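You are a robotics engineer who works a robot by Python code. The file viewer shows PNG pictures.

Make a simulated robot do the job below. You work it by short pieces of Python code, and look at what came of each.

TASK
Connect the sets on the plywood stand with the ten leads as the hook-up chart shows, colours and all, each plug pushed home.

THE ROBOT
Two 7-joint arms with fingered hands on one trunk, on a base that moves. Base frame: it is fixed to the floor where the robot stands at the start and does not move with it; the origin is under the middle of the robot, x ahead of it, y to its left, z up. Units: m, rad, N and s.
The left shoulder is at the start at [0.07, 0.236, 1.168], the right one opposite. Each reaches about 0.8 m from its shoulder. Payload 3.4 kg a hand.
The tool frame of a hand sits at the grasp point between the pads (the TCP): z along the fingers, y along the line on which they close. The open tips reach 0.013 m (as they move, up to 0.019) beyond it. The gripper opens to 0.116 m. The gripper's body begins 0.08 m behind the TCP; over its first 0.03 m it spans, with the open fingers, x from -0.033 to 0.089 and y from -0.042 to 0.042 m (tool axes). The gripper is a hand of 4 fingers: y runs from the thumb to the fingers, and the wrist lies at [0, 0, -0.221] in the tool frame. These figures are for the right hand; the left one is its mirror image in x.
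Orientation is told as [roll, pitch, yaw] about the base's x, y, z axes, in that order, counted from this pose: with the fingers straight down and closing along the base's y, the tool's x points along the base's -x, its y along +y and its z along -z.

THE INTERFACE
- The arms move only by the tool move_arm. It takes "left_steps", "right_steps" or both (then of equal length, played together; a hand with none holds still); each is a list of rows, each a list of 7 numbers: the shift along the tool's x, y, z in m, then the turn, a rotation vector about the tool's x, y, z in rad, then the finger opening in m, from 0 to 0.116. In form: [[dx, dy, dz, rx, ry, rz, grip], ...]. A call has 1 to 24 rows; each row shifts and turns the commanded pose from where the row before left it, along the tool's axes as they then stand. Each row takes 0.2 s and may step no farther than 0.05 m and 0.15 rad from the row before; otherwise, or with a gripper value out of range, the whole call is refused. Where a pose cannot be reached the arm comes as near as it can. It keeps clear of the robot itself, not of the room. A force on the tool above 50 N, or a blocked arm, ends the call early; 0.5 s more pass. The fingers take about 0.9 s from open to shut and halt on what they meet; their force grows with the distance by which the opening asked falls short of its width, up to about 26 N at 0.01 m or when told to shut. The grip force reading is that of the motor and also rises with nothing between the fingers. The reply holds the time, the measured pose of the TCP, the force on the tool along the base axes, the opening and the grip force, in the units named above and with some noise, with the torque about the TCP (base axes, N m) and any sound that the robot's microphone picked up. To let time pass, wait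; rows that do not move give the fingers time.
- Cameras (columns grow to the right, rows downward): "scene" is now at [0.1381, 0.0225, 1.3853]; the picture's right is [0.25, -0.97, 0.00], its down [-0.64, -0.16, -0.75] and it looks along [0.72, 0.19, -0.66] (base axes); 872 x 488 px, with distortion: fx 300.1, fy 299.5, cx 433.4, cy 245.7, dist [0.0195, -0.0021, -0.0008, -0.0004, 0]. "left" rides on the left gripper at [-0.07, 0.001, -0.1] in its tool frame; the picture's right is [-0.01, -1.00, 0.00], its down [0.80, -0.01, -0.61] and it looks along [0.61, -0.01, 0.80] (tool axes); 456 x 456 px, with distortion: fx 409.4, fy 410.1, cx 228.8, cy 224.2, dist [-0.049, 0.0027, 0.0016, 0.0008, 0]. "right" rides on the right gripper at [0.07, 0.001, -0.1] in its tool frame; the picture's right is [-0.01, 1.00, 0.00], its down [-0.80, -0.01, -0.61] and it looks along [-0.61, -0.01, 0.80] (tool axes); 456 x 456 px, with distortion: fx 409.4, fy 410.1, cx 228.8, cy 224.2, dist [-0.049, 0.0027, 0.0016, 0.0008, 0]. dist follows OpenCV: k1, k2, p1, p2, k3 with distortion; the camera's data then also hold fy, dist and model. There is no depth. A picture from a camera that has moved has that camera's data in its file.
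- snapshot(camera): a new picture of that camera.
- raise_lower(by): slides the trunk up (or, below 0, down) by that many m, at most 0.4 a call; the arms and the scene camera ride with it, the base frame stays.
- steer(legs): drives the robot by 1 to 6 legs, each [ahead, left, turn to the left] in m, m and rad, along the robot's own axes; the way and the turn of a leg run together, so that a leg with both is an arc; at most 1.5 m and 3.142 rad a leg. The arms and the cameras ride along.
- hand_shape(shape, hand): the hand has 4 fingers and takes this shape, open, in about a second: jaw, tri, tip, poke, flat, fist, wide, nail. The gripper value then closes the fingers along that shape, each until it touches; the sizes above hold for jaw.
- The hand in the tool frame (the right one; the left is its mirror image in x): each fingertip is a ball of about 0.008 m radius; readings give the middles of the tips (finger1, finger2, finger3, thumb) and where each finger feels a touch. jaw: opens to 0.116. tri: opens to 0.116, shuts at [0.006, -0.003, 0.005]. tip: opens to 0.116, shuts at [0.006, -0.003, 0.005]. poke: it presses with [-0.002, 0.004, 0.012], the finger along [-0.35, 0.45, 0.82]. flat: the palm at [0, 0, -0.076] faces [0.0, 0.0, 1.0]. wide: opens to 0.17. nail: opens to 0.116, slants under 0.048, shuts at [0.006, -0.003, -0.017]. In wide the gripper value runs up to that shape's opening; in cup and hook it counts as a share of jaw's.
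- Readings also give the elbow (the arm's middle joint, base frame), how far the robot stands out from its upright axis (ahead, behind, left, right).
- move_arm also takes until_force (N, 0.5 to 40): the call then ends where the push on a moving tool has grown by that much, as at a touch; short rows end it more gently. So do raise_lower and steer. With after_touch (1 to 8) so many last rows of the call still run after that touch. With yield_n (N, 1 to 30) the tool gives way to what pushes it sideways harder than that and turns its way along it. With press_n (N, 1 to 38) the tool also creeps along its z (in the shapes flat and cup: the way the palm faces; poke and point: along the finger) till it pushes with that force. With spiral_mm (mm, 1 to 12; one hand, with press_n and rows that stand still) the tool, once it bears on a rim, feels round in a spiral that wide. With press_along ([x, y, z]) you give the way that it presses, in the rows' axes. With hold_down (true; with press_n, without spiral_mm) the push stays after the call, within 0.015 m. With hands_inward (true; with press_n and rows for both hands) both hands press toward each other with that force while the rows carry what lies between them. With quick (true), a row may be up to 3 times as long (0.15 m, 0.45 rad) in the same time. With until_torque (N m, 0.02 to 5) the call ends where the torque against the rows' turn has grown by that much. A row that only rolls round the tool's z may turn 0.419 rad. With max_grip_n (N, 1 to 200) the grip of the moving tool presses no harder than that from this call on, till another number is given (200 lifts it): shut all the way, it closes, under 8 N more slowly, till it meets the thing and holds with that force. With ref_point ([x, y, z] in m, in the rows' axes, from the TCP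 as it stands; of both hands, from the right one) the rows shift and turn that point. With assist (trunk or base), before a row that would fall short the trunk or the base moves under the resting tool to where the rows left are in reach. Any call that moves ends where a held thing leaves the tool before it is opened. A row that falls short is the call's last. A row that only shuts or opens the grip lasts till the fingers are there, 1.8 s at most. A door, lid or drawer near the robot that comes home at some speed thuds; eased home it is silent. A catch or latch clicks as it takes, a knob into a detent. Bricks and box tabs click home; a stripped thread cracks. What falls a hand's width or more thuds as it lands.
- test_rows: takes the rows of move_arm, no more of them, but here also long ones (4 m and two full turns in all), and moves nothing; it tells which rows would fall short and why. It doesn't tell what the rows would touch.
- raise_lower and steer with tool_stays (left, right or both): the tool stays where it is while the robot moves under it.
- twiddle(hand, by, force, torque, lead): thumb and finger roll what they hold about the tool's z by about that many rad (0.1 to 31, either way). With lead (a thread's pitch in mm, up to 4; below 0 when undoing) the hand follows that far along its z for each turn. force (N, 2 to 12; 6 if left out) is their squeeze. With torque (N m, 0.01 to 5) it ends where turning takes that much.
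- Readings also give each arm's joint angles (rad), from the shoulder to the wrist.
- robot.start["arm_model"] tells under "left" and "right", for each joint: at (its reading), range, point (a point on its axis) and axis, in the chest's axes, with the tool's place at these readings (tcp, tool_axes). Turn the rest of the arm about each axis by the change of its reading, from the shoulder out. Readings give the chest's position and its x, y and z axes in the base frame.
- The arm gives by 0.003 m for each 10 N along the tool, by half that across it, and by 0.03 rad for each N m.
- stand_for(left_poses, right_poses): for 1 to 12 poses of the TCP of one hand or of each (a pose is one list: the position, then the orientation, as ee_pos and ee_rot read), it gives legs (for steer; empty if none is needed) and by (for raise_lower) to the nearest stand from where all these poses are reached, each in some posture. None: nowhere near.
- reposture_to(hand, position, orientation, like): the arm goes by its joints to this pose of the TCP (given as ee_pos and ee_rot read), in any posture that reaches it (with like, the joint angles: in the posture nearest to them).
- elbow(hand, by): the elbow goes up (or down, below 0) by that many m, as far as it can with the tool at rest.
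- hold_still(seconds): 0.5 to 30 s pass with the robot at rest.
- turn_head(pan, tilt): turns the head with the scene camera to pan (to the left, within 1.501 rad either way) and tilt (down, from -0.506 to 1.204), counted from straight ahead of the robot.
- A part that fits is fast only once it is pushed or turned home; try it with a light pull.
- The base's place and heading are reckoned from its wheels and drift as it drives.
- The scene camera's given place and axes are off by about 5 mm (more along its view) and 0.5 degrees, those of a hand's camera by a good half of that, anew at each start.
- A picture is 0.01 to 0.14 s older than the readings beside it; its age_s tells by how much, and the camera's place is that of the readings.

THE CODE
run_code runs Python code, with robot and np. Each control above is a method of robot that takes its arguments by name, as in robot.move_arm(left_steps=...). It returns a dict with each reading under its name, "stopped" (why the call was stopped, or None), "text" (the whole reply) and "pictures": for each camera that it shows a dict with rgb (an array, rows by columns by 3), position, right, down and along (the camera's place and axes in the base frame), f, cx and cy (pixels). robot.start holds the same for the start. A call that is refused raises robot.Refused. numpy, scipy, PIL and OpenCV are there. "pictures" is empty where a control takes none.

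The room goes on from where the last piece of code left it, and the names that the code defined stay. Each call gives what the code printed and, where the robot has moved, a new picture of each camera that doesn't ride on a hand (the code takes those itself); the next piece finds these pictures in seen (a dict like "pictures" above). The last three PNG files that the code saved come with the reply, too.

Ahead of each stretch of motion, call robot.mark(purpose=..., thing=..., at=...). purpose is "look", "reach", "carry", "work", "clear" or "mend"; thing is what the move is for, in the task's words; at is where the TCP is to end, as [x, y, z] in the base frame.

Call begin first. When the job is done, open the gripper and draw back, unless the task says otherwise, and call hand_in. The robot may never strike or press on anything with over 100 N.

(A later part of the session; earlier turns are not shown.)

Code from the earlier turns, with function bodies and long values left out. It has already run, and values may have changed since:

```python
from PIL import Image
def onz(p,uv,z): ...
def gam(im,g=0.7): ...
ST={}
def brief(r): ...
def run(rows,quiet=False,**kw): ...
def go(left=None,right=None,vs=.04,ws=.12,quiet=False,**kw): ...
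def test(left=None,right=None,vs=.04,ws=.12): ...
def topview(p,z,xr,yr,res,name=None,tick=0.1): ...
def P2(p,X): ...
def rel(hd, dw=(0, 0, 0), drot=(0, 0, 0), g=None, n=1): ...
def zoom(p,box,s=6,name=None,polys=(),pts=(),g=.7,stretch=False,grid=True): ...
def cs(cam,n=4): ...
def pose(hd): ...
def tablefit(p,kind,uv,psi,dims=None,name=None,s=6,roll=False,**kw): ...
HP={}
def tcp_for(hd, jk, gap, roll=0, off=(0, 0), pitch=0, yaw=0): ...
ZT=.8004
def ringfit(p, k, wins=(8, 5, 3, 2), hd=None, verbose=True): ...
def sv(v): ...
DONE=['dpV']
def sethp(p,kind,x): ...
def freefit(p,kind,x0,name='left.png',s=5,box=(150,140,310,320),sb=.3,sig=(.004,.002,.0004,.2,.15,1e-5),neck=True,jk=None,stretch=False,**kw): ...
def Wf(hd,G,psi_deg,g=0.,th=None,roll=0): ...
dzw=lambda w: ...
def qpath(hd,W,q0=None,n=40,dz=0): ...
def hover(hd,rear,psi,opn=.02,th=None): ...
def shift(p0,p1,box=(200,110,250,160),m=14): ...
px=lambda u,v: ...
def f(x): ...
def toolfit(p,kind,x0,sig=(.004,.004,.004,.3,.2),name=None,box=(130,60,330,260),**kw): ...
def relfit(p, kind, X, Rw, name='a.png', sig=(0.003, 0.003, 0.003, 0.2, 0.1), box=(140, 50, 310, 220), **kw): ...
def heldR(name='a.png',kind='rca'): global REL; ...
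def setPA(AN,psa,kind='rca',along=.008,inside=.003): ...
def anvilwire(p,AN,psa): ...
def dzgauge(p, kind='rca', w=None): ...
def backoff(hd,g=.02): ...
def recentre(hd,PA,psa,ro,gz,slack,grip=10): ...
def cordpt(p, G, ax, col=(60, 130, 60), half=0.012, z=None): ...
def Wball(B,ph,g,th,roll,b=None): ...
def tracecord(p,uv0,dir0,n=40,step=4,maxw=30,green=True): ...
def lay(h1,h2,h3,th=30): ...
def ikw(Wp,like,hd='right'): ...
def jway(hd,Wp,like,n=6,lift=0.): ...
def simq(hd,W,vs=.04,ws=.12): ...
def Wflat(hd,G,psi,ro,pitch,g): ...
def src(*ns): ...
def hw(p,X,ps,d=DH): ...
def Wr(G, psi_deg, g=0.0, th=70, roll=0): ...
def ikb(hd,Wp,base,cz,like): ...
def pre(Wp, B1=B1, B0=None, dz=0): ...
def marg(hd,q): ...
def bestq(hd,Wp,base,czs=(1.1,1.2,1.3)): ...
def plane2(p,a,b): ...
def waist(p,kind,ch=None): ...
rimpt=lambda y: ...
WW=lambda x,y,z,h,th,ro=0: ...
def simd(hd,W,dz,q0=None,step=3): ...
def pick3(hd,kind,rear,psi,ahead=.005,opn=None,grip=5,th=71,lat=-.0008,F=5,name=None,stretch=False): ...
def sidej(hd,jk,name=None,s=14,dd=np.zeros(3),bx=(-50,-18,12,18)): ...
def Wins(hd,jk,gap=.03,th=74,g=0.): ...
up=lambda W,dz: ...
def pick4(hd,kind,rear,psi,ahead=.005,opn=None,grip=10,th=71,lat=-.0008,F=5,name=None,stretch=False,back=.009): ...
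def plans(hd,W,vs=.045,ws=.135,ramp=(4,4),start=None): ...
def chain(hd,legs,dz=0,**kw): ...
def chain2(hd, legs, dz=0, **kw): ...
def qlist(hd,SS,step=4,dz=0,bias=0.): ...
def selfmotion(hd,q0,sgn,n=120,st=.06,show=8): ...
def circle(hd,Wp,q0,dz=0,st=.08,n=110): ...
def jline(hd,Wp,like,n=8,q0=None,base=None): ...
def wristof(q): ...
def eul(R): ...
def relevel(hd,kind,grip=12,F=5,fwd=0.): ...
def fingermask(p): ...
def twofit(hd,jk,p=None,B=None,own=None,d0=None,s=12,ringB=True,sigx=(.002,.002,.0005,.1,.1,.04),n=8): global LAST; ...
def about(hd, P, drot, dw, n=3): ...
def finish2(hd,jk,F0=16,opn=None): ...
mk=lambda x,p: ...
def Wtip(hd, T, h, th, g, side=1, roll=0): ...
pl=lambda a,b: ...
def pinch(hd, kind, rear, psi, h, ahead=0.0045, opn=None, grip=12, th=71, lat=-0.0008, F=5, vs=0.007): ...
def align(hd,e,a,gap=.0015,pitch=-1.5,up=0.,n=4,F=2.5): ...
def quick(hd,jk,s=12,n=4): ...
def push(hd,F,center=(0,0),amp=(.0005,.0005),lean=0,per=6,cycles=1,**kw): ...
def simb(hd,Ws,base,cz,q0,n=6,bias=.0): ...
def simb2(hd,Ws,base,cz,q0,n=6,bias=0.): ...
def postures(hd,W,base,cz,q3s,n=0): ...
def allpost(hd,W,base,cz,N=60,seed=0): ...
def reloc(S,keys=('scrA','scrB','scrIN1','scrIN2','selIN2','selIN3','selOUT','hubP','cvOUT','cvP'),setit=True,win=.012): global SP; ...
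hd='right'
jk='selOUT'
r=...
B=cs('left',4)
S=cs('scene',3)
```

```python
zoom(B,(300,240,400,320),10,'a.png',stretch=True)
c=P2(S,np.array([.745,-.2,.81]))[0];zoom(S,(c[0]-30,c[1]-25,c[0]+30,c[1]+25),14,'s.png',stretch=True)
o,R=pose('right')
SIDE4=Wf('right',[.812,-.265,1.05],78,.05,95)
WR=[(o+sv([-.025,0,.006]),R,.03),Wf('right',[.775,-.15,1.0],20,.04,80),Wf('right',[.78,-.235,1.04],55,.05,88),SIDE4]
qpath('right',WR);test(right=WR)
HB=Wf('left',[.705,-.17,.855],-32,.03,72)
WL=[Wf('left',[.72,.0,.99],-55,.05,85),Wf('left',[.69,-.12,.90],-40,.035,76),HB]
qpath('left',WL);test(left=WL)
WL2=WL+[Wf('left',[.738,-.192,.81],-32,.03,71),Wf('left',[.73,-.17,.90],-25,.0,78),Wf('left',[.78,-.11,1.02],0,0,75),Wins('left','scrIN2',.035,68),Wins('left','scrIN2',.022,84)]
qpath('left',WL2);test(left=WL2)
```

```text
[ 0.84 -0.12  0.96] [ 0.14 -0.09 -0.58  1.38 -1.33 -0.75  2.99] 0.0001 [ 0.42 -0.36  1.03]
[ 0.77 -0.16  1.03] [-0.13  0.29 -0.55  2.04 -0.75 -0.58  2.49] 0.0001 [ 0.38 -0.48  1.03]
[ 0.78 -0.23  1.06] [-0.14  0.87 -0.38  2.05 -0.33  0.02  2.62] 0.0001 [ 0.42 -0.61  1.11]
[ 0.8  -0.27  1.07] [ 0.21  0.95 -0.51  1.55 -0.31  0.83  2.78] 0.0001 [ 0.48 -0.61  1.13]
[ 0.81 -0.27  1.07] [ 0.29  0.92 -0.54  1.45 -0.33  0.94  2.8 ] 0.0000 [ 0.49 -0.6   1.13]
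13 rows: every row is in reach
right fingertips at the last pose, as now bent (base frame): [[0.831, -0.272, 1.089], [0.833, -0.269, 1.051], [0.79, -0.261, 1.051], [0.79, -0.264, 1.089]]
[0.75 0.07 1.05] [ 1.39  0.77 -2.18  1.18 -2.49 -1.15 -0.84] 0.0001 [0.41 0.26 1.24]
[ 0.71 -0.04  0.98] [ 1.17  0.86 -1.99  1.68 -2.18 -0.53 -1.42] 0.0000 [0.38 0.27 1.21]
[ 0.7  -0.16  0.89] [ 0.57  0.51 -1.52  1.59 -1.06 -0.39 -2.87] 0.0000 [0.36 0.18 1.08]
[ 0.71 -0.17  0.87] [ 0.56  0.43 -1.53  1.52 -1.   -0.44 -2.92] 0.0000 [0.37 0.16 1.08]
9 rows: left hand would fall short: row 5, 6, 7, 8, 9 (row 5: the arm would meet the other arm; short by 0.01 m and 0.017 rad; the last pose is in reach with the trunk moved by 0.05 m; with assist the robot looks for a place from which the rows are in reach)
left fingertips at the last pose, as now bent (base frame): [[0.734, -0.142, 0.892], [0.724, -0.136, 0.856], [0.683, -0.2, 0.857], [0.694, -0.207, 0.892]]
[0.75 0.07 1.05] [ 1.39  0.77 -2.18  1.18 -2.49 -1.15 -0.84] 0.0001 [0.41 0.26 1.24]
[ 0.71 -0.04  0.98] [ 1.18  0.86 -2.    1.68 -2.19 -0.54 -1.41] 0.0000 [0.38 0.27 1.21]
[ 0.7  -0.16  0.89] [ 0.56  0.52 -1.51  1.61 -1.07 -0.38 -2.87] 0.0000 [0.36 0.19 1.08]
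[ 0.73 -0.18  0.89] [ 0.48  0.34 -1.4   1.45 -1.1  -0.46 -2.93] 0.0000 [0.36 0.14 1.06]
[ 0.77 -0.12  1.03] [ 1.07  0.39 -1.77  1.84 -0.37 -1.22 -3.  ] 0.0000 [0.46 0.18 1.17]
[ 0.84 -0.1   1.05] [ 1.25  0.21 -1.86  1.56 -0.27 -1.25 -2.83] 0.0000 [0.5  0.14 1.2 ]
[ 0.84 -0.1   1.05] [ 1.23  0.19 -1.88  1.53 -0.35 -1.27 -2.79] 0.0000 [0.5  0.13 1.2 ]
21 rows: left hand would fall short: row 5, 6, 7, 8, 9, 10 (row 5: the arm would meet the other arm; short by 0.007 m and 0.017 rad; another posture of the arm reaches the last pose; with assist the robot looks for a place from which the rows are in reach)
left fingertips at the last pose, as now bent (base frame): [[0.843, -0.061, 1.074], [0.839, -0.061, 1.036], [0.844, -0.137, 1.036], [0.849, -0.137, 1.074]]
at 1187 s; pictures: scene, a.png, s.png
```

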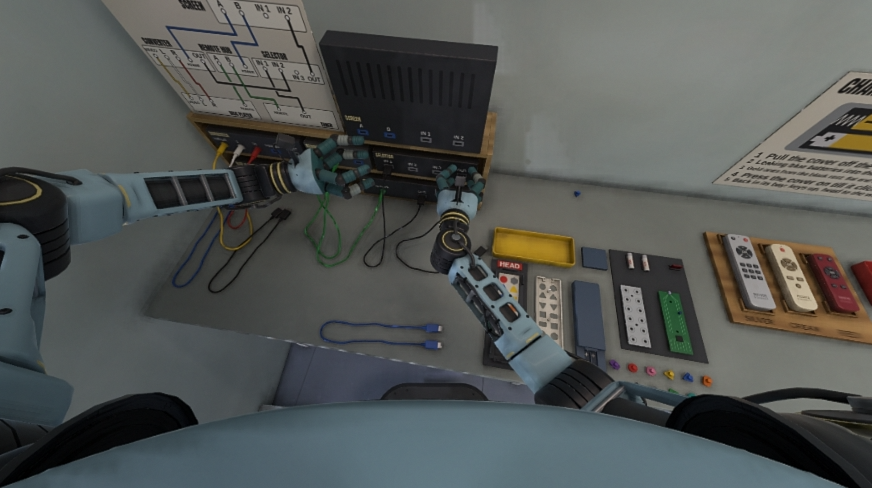

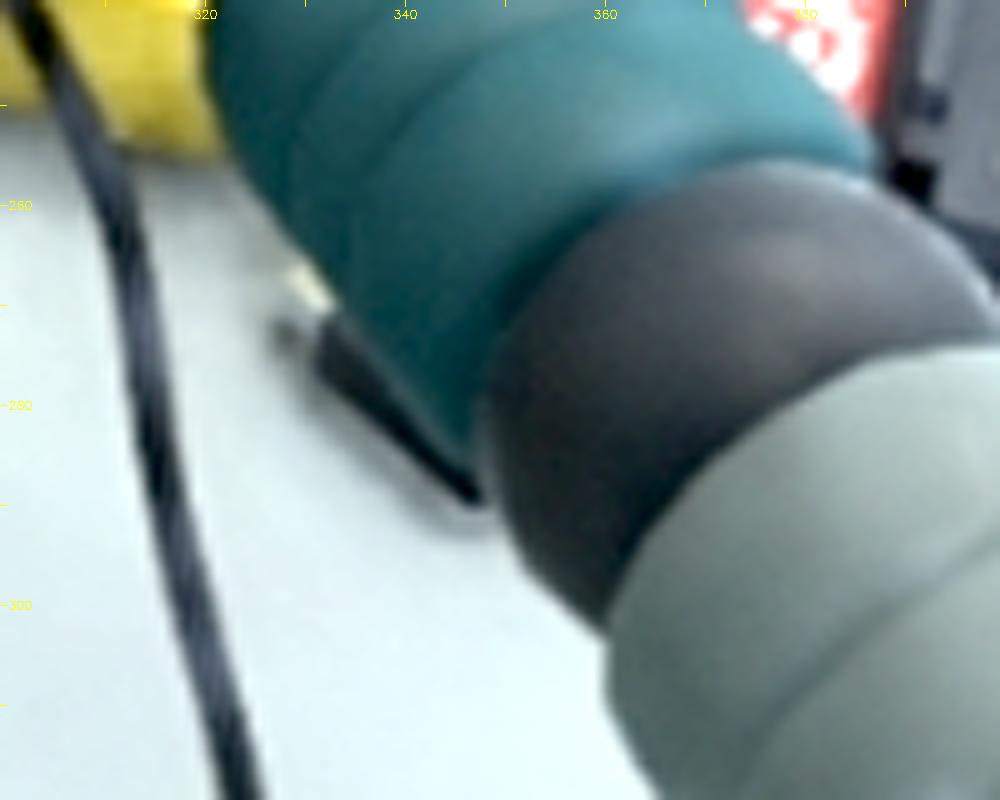

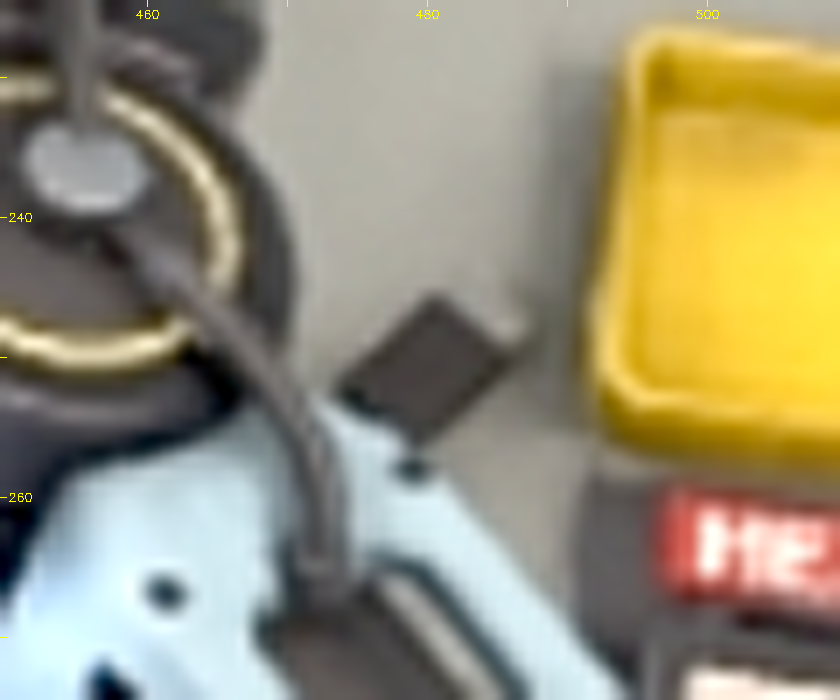

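```python
rr=onz(S,(476.0,254.3),ZT+.008);ff=onz(S,(483.3,247.6),ZT+.008);psi=np.arctan2(*(ff-rr)[[1,0]]);print(rr,ff,np.degrees(psi))
HB=hover('left',rr,psi,.03);HB=up(HB,.005)
WL=[Wf('left',[.745,.058,1.03],-61,.055,91),Wf('left',[.725,.02,1.0],-56,.05,87),Wf('left',[.695,-.10,.915],-42,.035,77),HB]
test(left=WL,right=WR)
WL2=WL+[Wf('left',[.738,-.192,.81],-32,.03,71),Wf('left',[.73,-.17,.90],-25,.0,78),Wf('left',[.78,-.11,1.02],0,0,75),Wins('left','scrIN2',.035,66),Wins('left','scrIN2',.022,84)]
test(left=WL2,right=WR+[WR[-1]]*5)
```

```text
[ 0.7317 -0.1911  0.8084] [ 0.7555 -0.2059  0.8084] -31.89952670531274
13 rows: every row is in reach
left fingertips at the last pose, as now bent (base frame): [[0.754, -0.159, 0.873], [0.744, -0.153, 0.837], [0.703, -0.217, 0.837], [0.713, -0.224, 0.873]]
right fingertips at the last pose, as now bent (base frame): [[0.831, -0.272, 1.089], [0.833, -0.269, 1.051], [0.79, -0.261, 1.051], [0.79, -0.264, 1.089]]
25 rows: every row is in reach
left fingertips at the last pose, as now bent (base frame): [[0.843, -0.061, 1.074], [0.839, -0.061, 1.036], [0.844, -0.137, 1.037], [0.849, -0.137, 1.074]]
right fingertips at the last pose, as now bent (base frame): [[0.831, -0.272, 1.089], [0.833, -0.269, 1.051], [0.79, -0.261, 1.051], [0.79, -0.264, 1.089]]
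at 1187 s; pictures: scene
```

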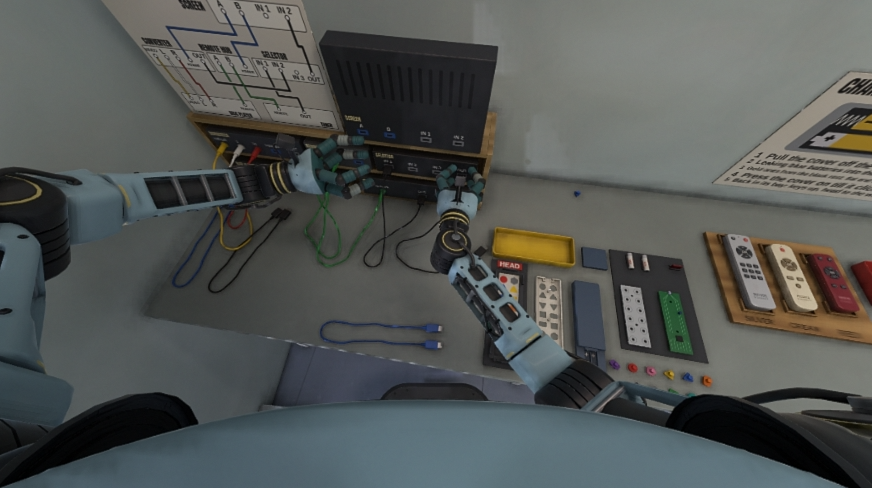

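```python
THING='second black lead, second plug';hd='left';jk='scrIN2'
robot.mark(purpose='reach',thing=THING,at=HB[0].tolist())
r=go(left=WL,right=WR)
p=cs('left',4);Image.fromarray(gam(p['rgb'].astype(float),.7)).resize((912,912)).save('left.png')
X,psi=tablefit(p,'hdmi',P2(p,np.r_[rr[:2],ZT+.0052])[0],psi,name='a.png',usepin=True)
```

```text
t=1191.5 stopped=None
 l p=[0.7265, -0.1858, 0.8533] e=[-0.003, -1.252, -0.56] F=[1.0, -0.1, 0.1] gap=0.0291 gf=0.0 elb=[0.3893, 0.1394, 1.0729] q=[0.61, 0.32, -1.59, 1.35, -1.12, -0.43, -2.74]
 r p=[0.8093, -0.2701, 1.0689] e=[-3.124, 1.485, 1.384] F=[0.1, 0.0, 0.7] gap=0.0493 gf=0.0 elb=[0.4932, -0.5982, 1.1346] q=[0.27, 0.92, -0.52, 1.46, -0.35, 0.94, 2.81]
  >> left joints allow a turn about the tool's z of: [0.873, -6.283] | right joints allow a turn about the tool's z of: [0.524, -6.283]
edges 184 med 0.28 outl 0.04 bias 0.08; hdmi rear [ 0.7312 -0.192   0.8056] psi -31.8
at 1191 s; pictures: scene, left.png, a.png
```

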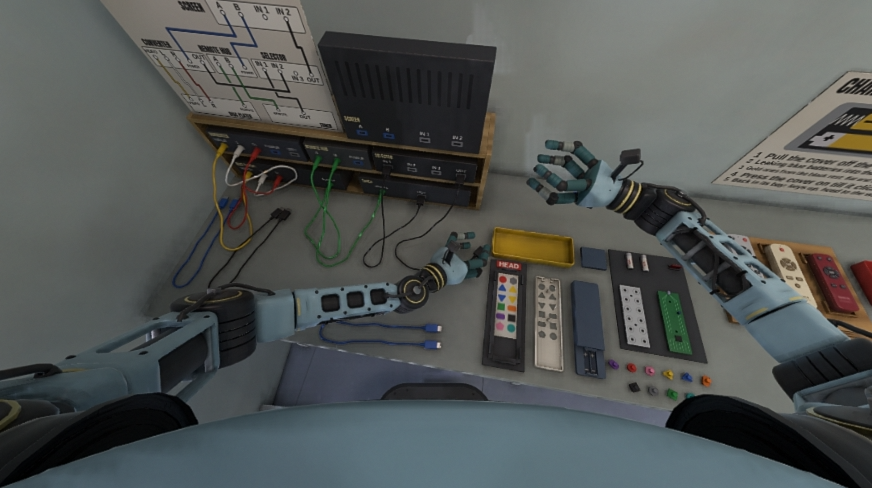

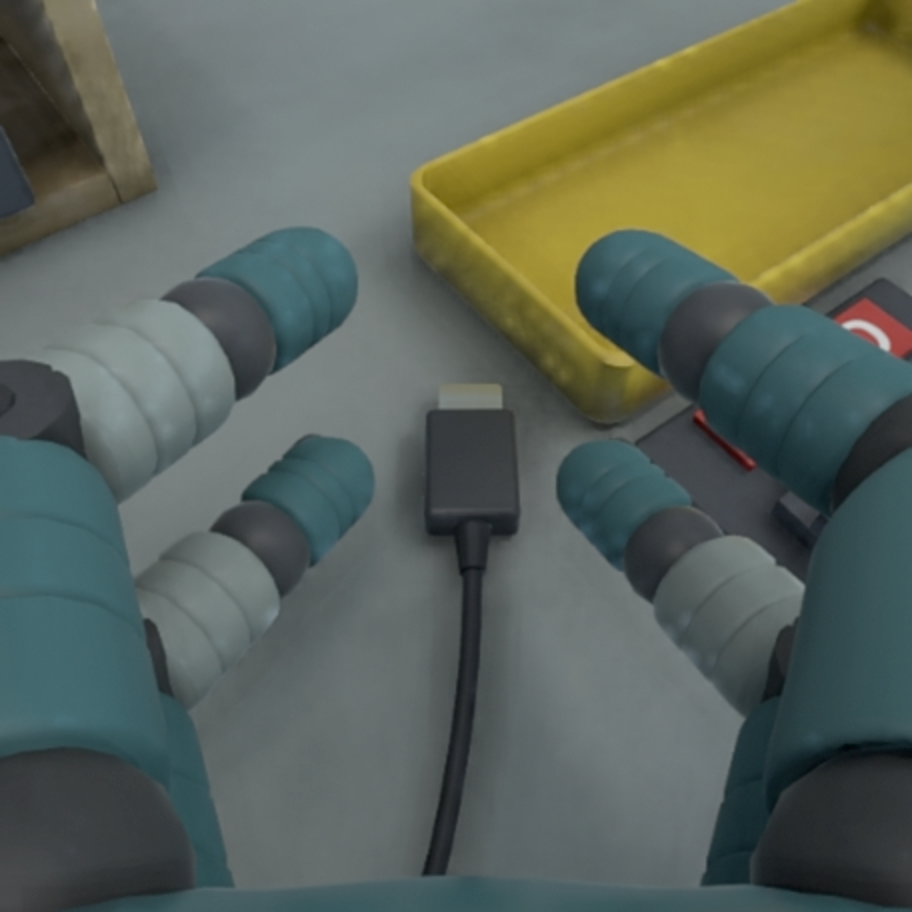

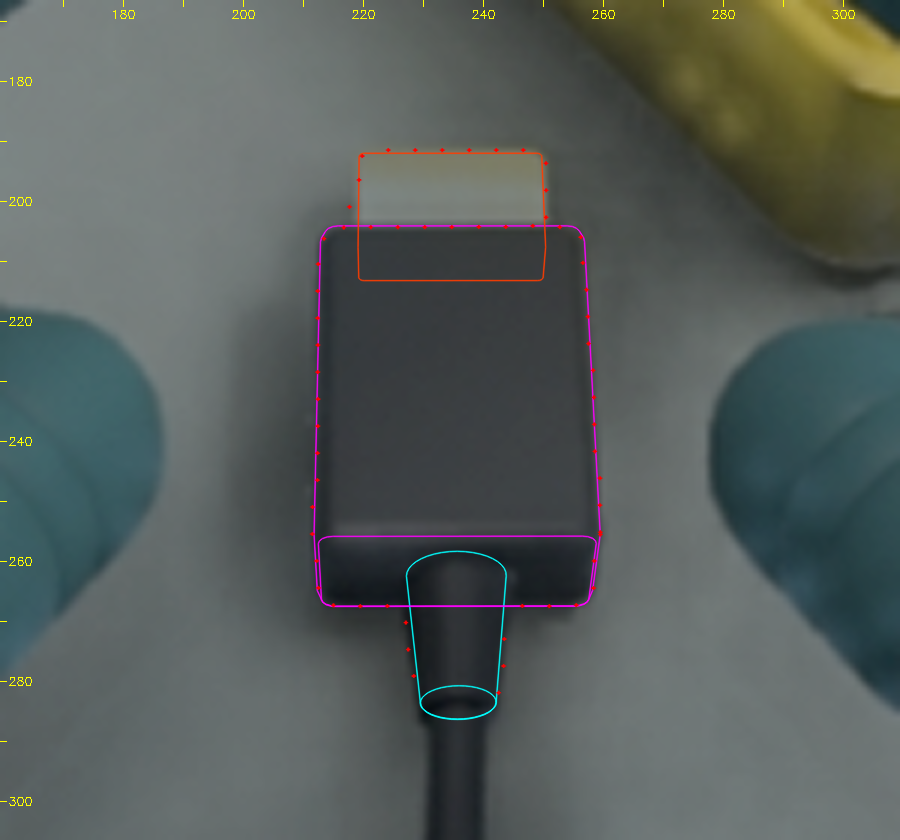

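```python
p=pick3('left','hdmi',X,psi,ahead=.0045,opn=.024,grip=12)
```

```text
off [-1.   0.9  0. ] G [ 0.7348 -0.193   0.8072] [0.7, -0.3, 5.5] [None, [0.0199, 0.0114, 0.0062], [0.0193, -0.0106, 0.0045], None] [[-0.0196, 0.0059, 0.005], [0.019, 0.0162, 0.0039], [0.0185, -0.0152, 0.0036], [-0.0188, -0.004, 0.0034]] 1196.0
edges 148 med 0.21 outl 0.12 bias 0.00; left hdmi ahead,left,dz mm [ 3.86  0.32 -2.36] ypr [ 0.2 -1.3 -0. ]
at 1196 s; pictures: scene, left.png
```

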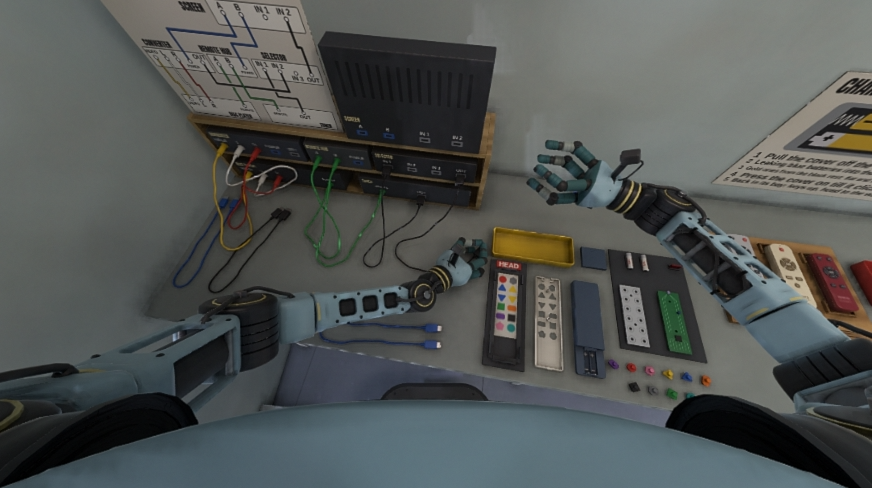

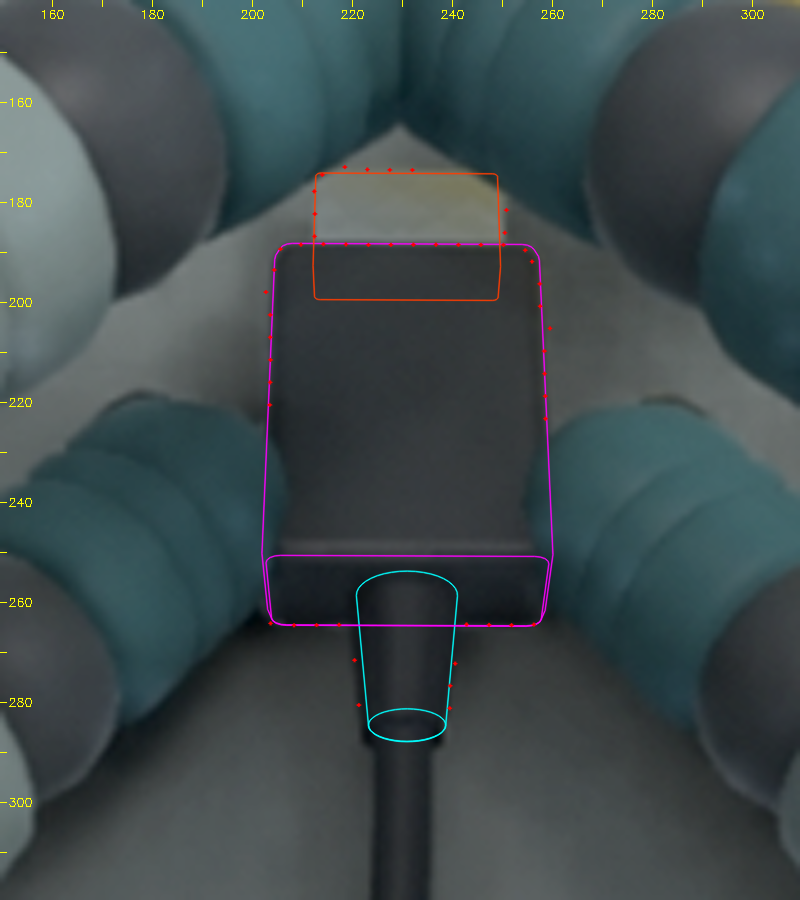

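```python
Pt=tcp_for(hd,jk,.006,off=(0,.009),pitch=np.radians(1.5))
WL=[WW(.733,-.192,.83,-32,72),WW(.725,-.175,.90,-26,78),WW(.745,-.13,1.0,-8,78),WW(.795,-.104,1.043,3,72),(Pt[0],Pt[1],0.)]
t_=test(left=WL)
if 'every row' in t_['text']:
    robot.mark(purpose='carry',thing='second black lead, second plug to screen IN 2',at=Pt[0].tolist())
    rows,_=plans(hd,WL,vs=.035,ws=.11,ramp=(4,4));r=run({hd:rows},max_grip_n=23)
    p=cs(hd,3);x=freefit(p,'hdmi',HP[hd]['f'],name='left.png',jk=jk,usepin=True,stretch=True)
    B=cs('right',8);Image.fromarray(gam(B['rgb'].astype(float),.7)).resize((912,912)).save('right.png')
```

```text
9 rows: every row is in reach
left fingertips at the last pose, as now bent (base frame): [[0.841, -0.096, 1.079], [0.827, -0.087, 1.043], [0.829, -0.118, 1.043], [0.841, -0.106, 1.079]]
t=1199.2 stopped=None
 l p=[0.8322, -0.1029, 1.0629] e=[-0.002, -1.206, 0.074] F=[-0.7, 0.1, 0.3] gap=0.0050 gf=23.4 elb=[0.5085, 0.1478, 1.2442] q=[1.42, 0.23, -1.89, 1.67, 0.09, -1.24, -2.9]
 r p=[0.8088, -0.271, 1.0696] e=[-3.121, 1.484, 1.384] F=[-0.3, -0.2, -0.1] gap=0.0493 gf=0.0 elb=[0.4893, -0.5962, 1.1348] q=[0.26, 0.92, -0.52, 1.47, -0.35, 0.94, 2.81]
  >> left_touch: [-, [0.0188, 0.0099, 0.0044], [0.0189, -0.01, 0.0038], -] | left joints allow a turn about the tool's z of: [0.698, -4.189]
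neck 3.375 0.221; edges 140 med 0.25 outl 0.07 bias -0.08; left hdmi ahead,left,dz mm [ 4.29  0.33 -2.53] ypr [ 0.7 -9.  -0. ]
at 1200 s; pictures: scene, left.png, right.png
```

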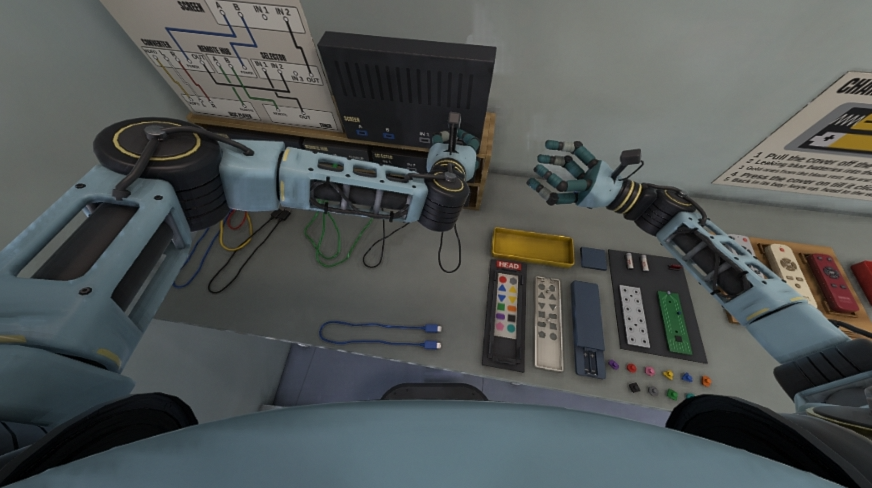

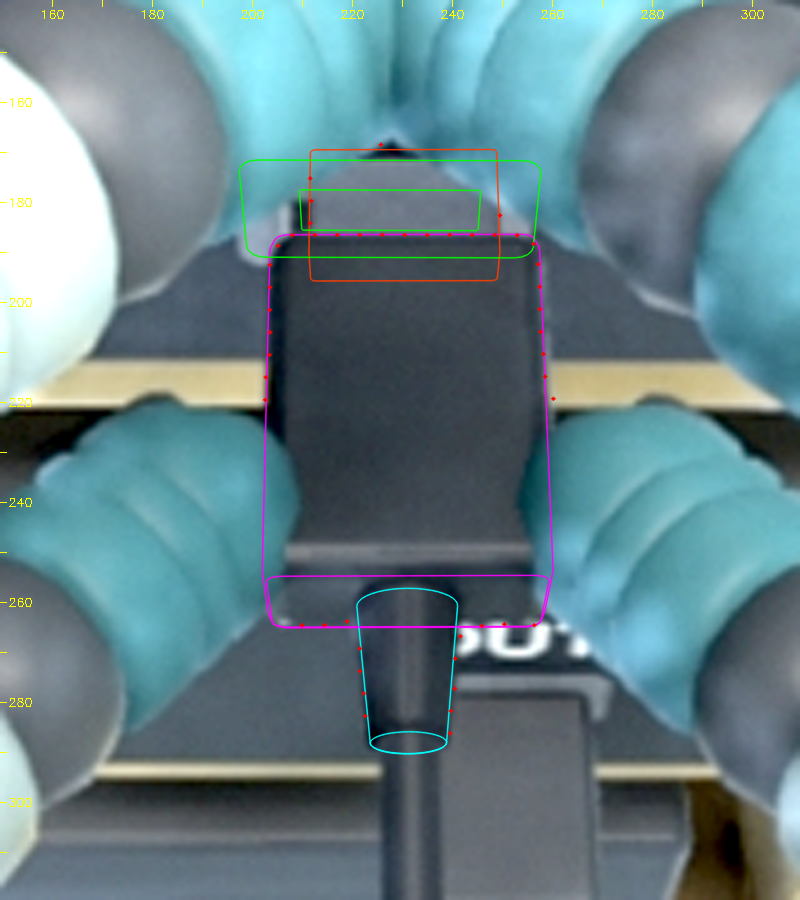

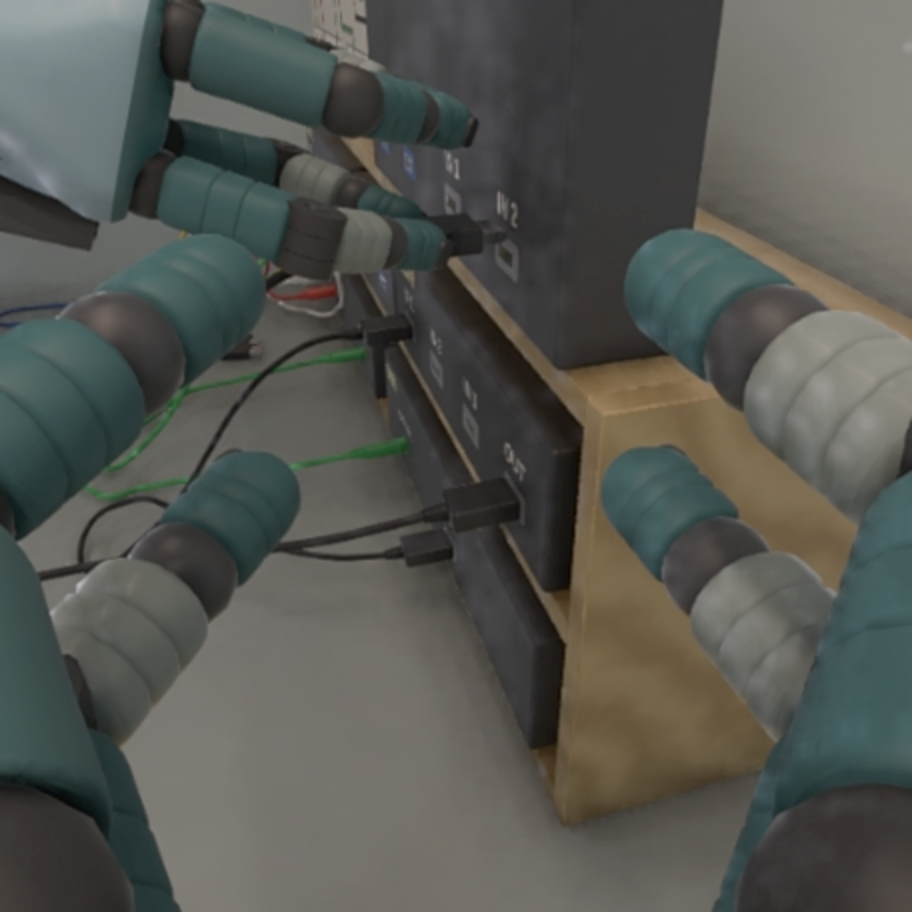

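```python
sethp(p,'hdmi',x)
e,a,dl=twofit(hd,jk,p,B,own=(-.3,np.nan),d0=(0,0,0),sigx=(.002,.002,.0005,.1,.1,.005))
```

```text
edges 178 med 0.26 outl 0.12 bias -0.09; nB 48 ringB [1.0293 4.531 ] ring own [-0.3  nan] 
 in hand [ 4.21  0.34 -2.28] [ 0.7 -7.  -0.1] delta [-1.6  -0.12  1.99] 
 TIP-JACK (in,left,up) [-7.05 -1.08 13.94] ypr [ 0.5 -3.9  0. ]
at 1200 s; pictures: right.png, left.png
```

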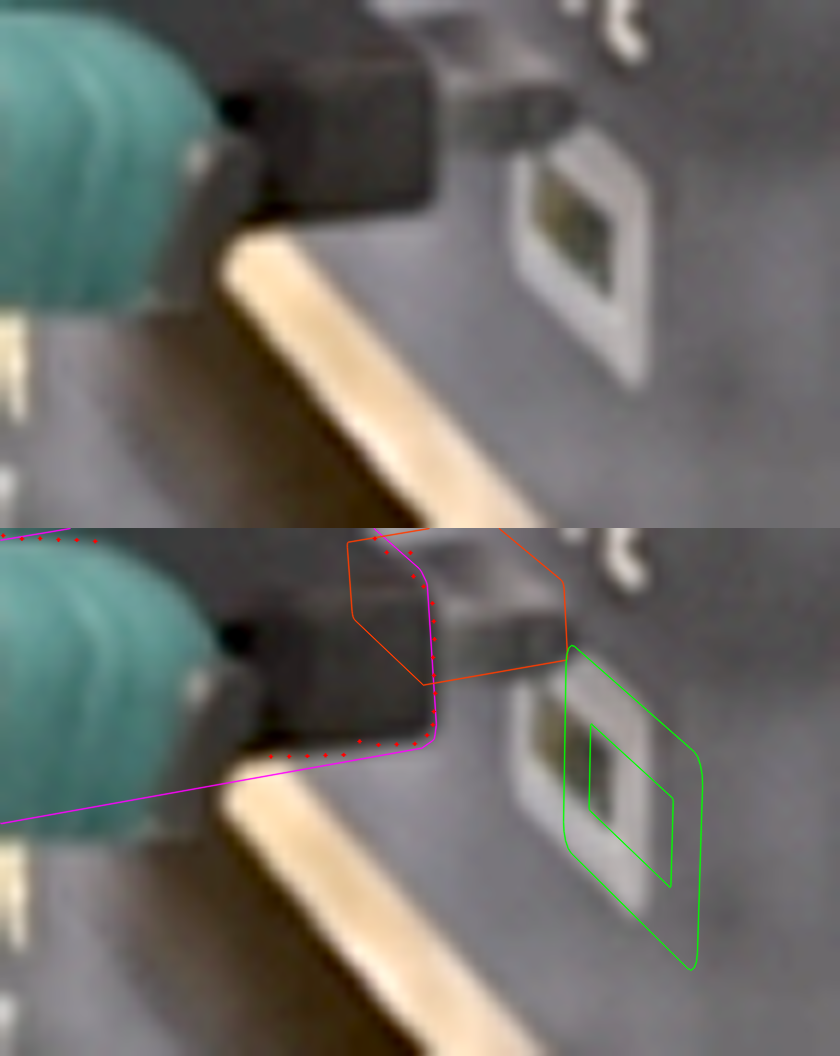

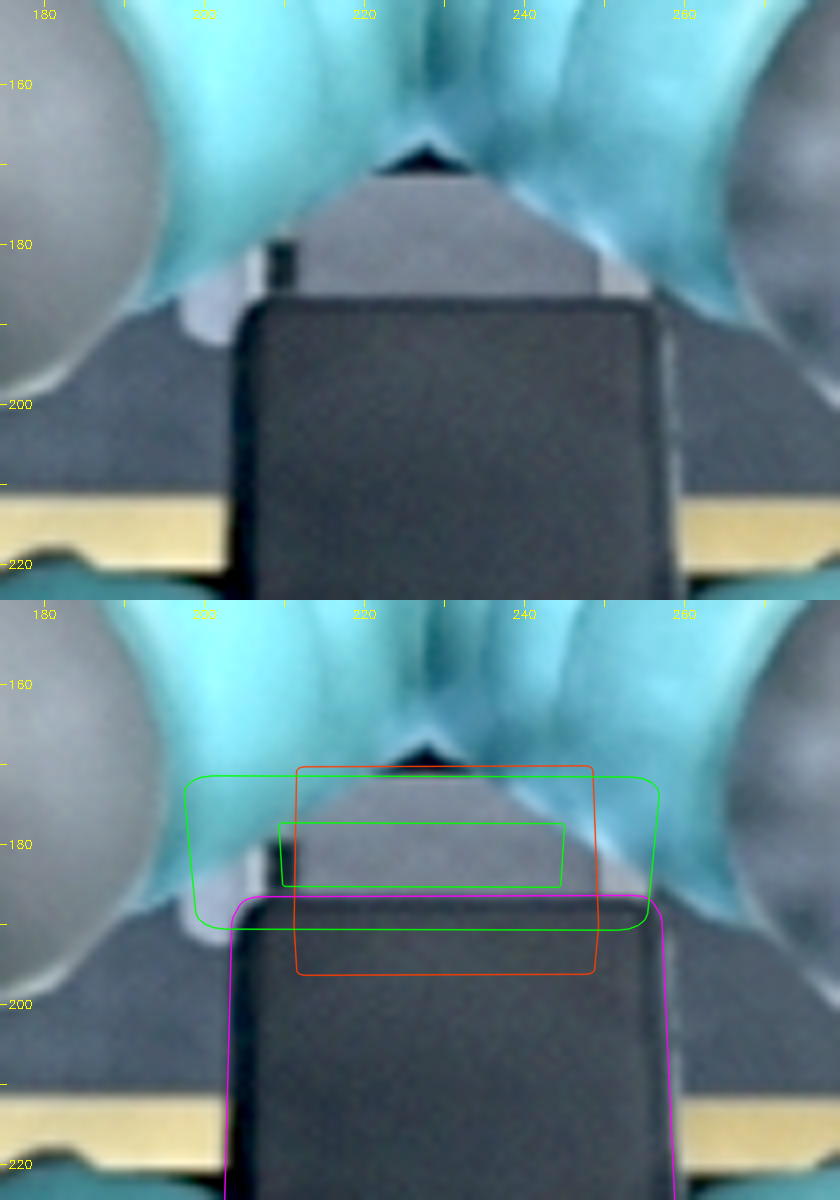

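```python
def ring2(B,jk,g):
    B2=dict(B);B2['cx']=B['cx']+g[0];B2['cy']=B['cy']+g[1];r=ringfit(B2,jk,wins=(2,1.5,1.5),verbose=False)
    return np.array(g,float)+(0 if r is None else r)
rb=ring2(B,jk,(-3.4,2.4))
e,a,dl=twofit(hd,jk,p,B,own=(-.9,np.nan),d0=(0,0,0),ringB=rb,sigx=(.002,.002,.0005,.1,.1,.005))
```

```text
edges 173 med 0.25 outl 0.09 bias -0.08; nB 43 ringB [-3.3264  0.2998] ring own [-0.9  nan] 
 in hand [ 4.18  0.34 -2.24] [ 0.7 -6.5 -0.2] delta [ 1.33 -0.36 -0.98] 
 TIP-JACK (in,left,up) [-4.06 -1.35 10.74] ypr [ 0.4 -3.4 -0.1]
at 1200 s; pictures: right.png, left.png
```

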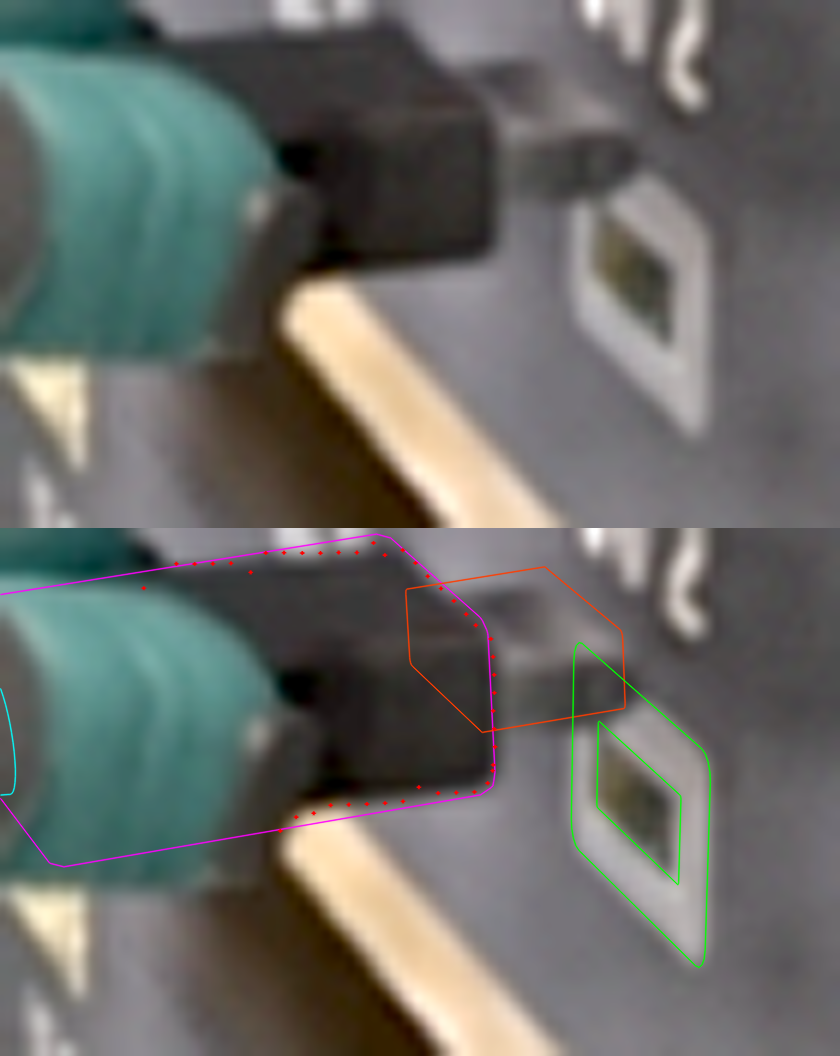

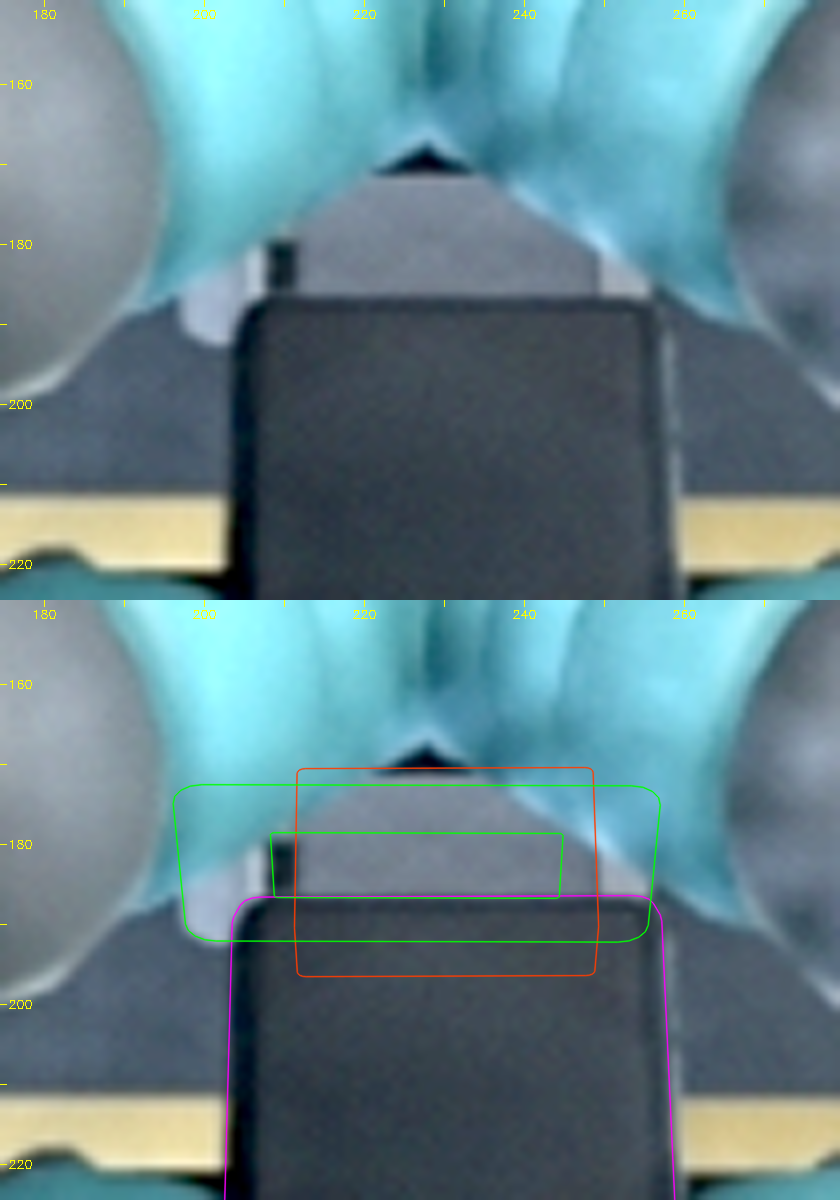

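```python
robot.mark(purpose='work',thing='second black lead, second plug into screen IN 2',at=tcp_for(hd,jk,-.0085)[0].tolist())
e=np.array([-.0039,-.00135,.0099]);a=np.radians([.4,-1.,-.1])
r=align(hd,e,a,gap=.0018,pitch=-1.)
p=cs(hd,3);B=cs('right',8);rb=ring2(B,jk,rb)
e,a,dl=twofit(hd,jk,p,B,own=(-.9,np.nan),d0=dl,ringB=rb,sigx=(.002,.002,.0005,.1,.1,.005))
```

```text
1201.1 [1.1, 0.4, 0.3] []
edges 164 med 0.18 outl 0.06 bias 0.21; nB 44 ringB [-3.3294 -0.0254] ring own [-0.9  nan] 
 in hand [ 4.19  0.27 -2.18] [ 0.6 -5.6 -0.2] delta [ 0.53 -0.34 -0.13] 
 TIP-JACK (in,left,up) [-2.88 -0.37 -0.38] ypr [ 0.3 -2.6 -0.1]
at 1201 s; pictures: scene, right.png, left.png
```

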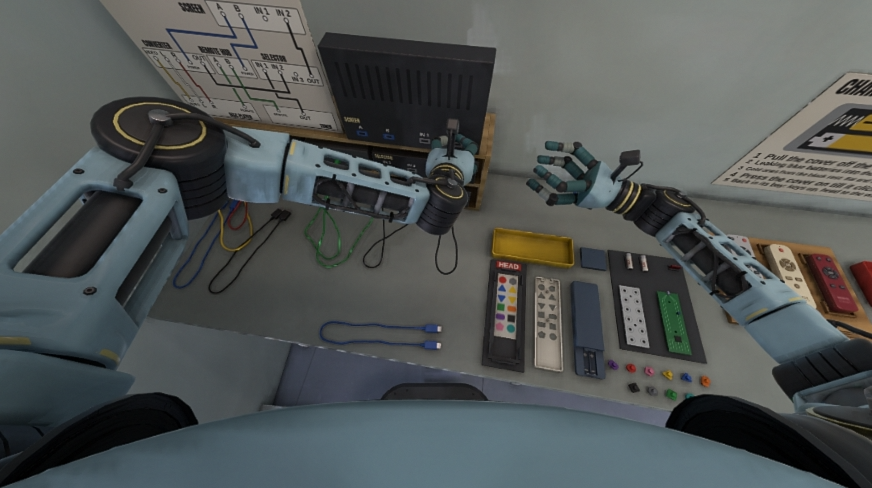

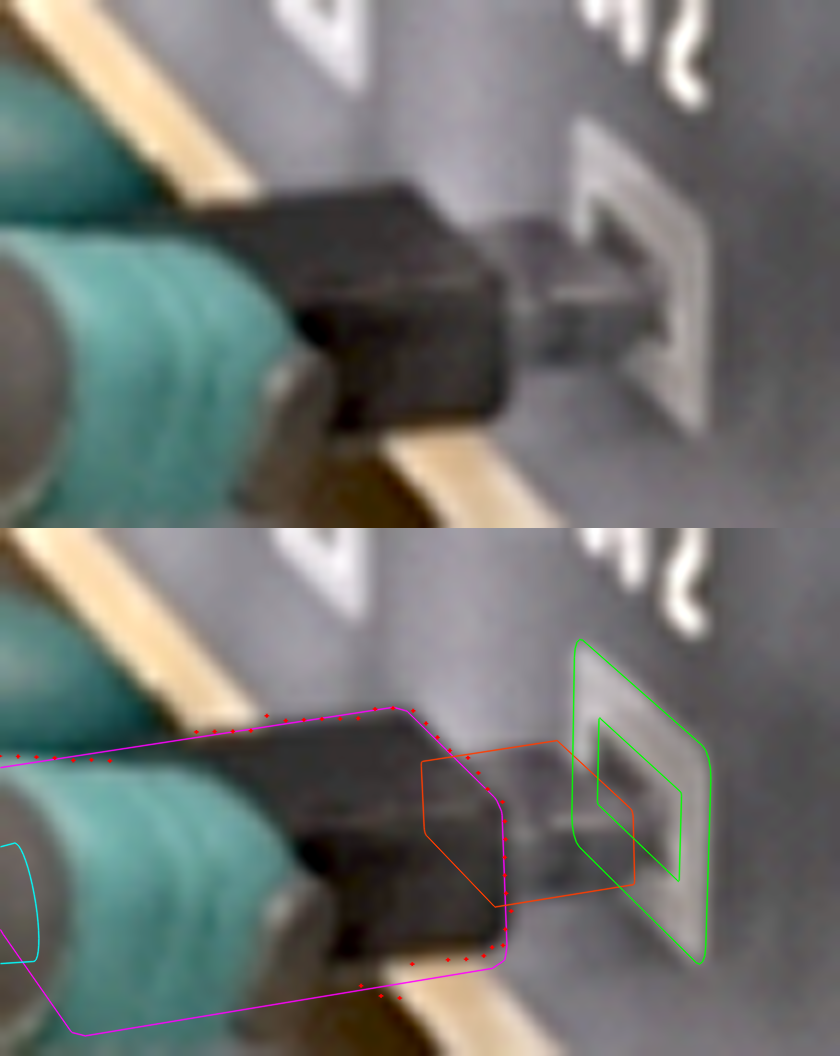

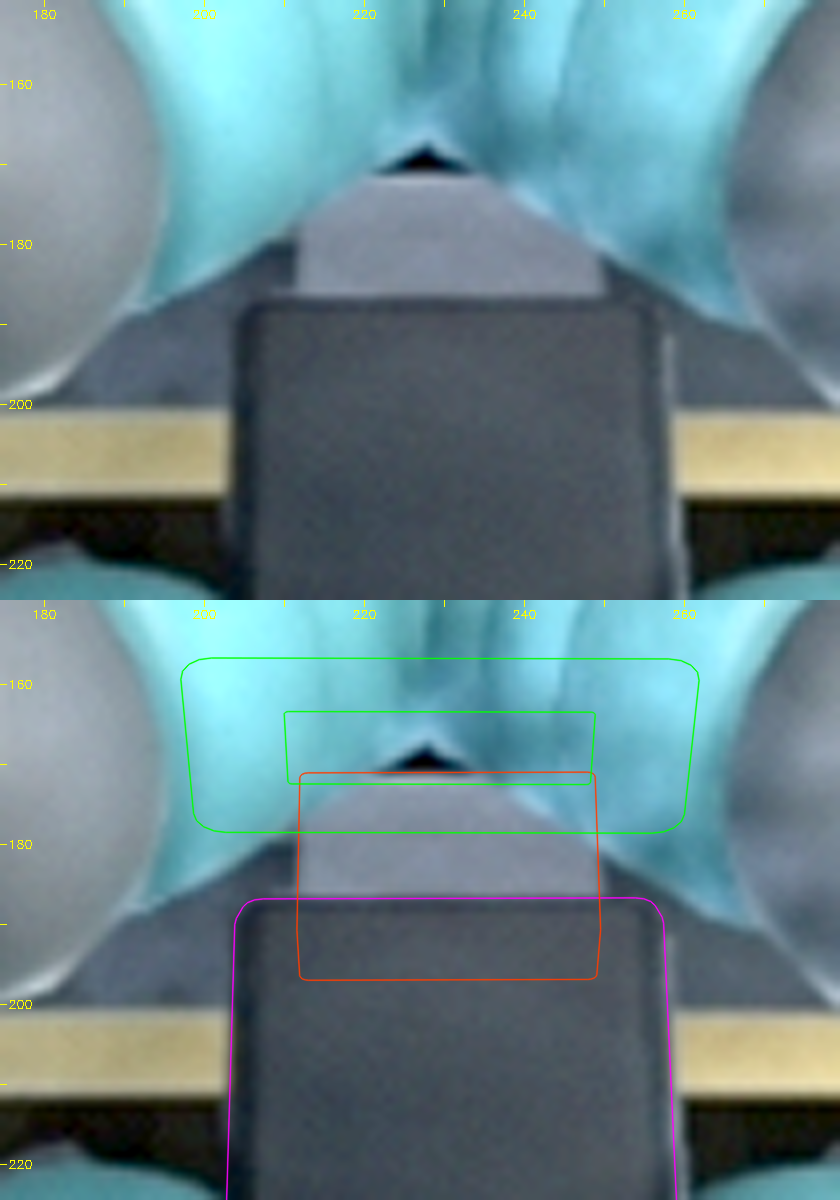

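```python
r=run({hd:rel(hd,sv([.0024,.0004,.0002]),n=2)},until_force=2.5,quiet=True);print(r['t'],r[hd+'_wrist_force'])
r=push(hd,3.5,amp=(.0007,.0007),per=8)
p,B=quick(hd,jk)
```

```text
1201.8 [-1.2, -0.2, 0.5]
1203.9 F [-3.2  1.3 -1. ] dG [1.7 0.8 2.2] None [None, [0.0186, 0.0111, 0.004], [0.0185, -0.01, 0.0042], None] []
at 1204 s; pictures: scene, a.png
```

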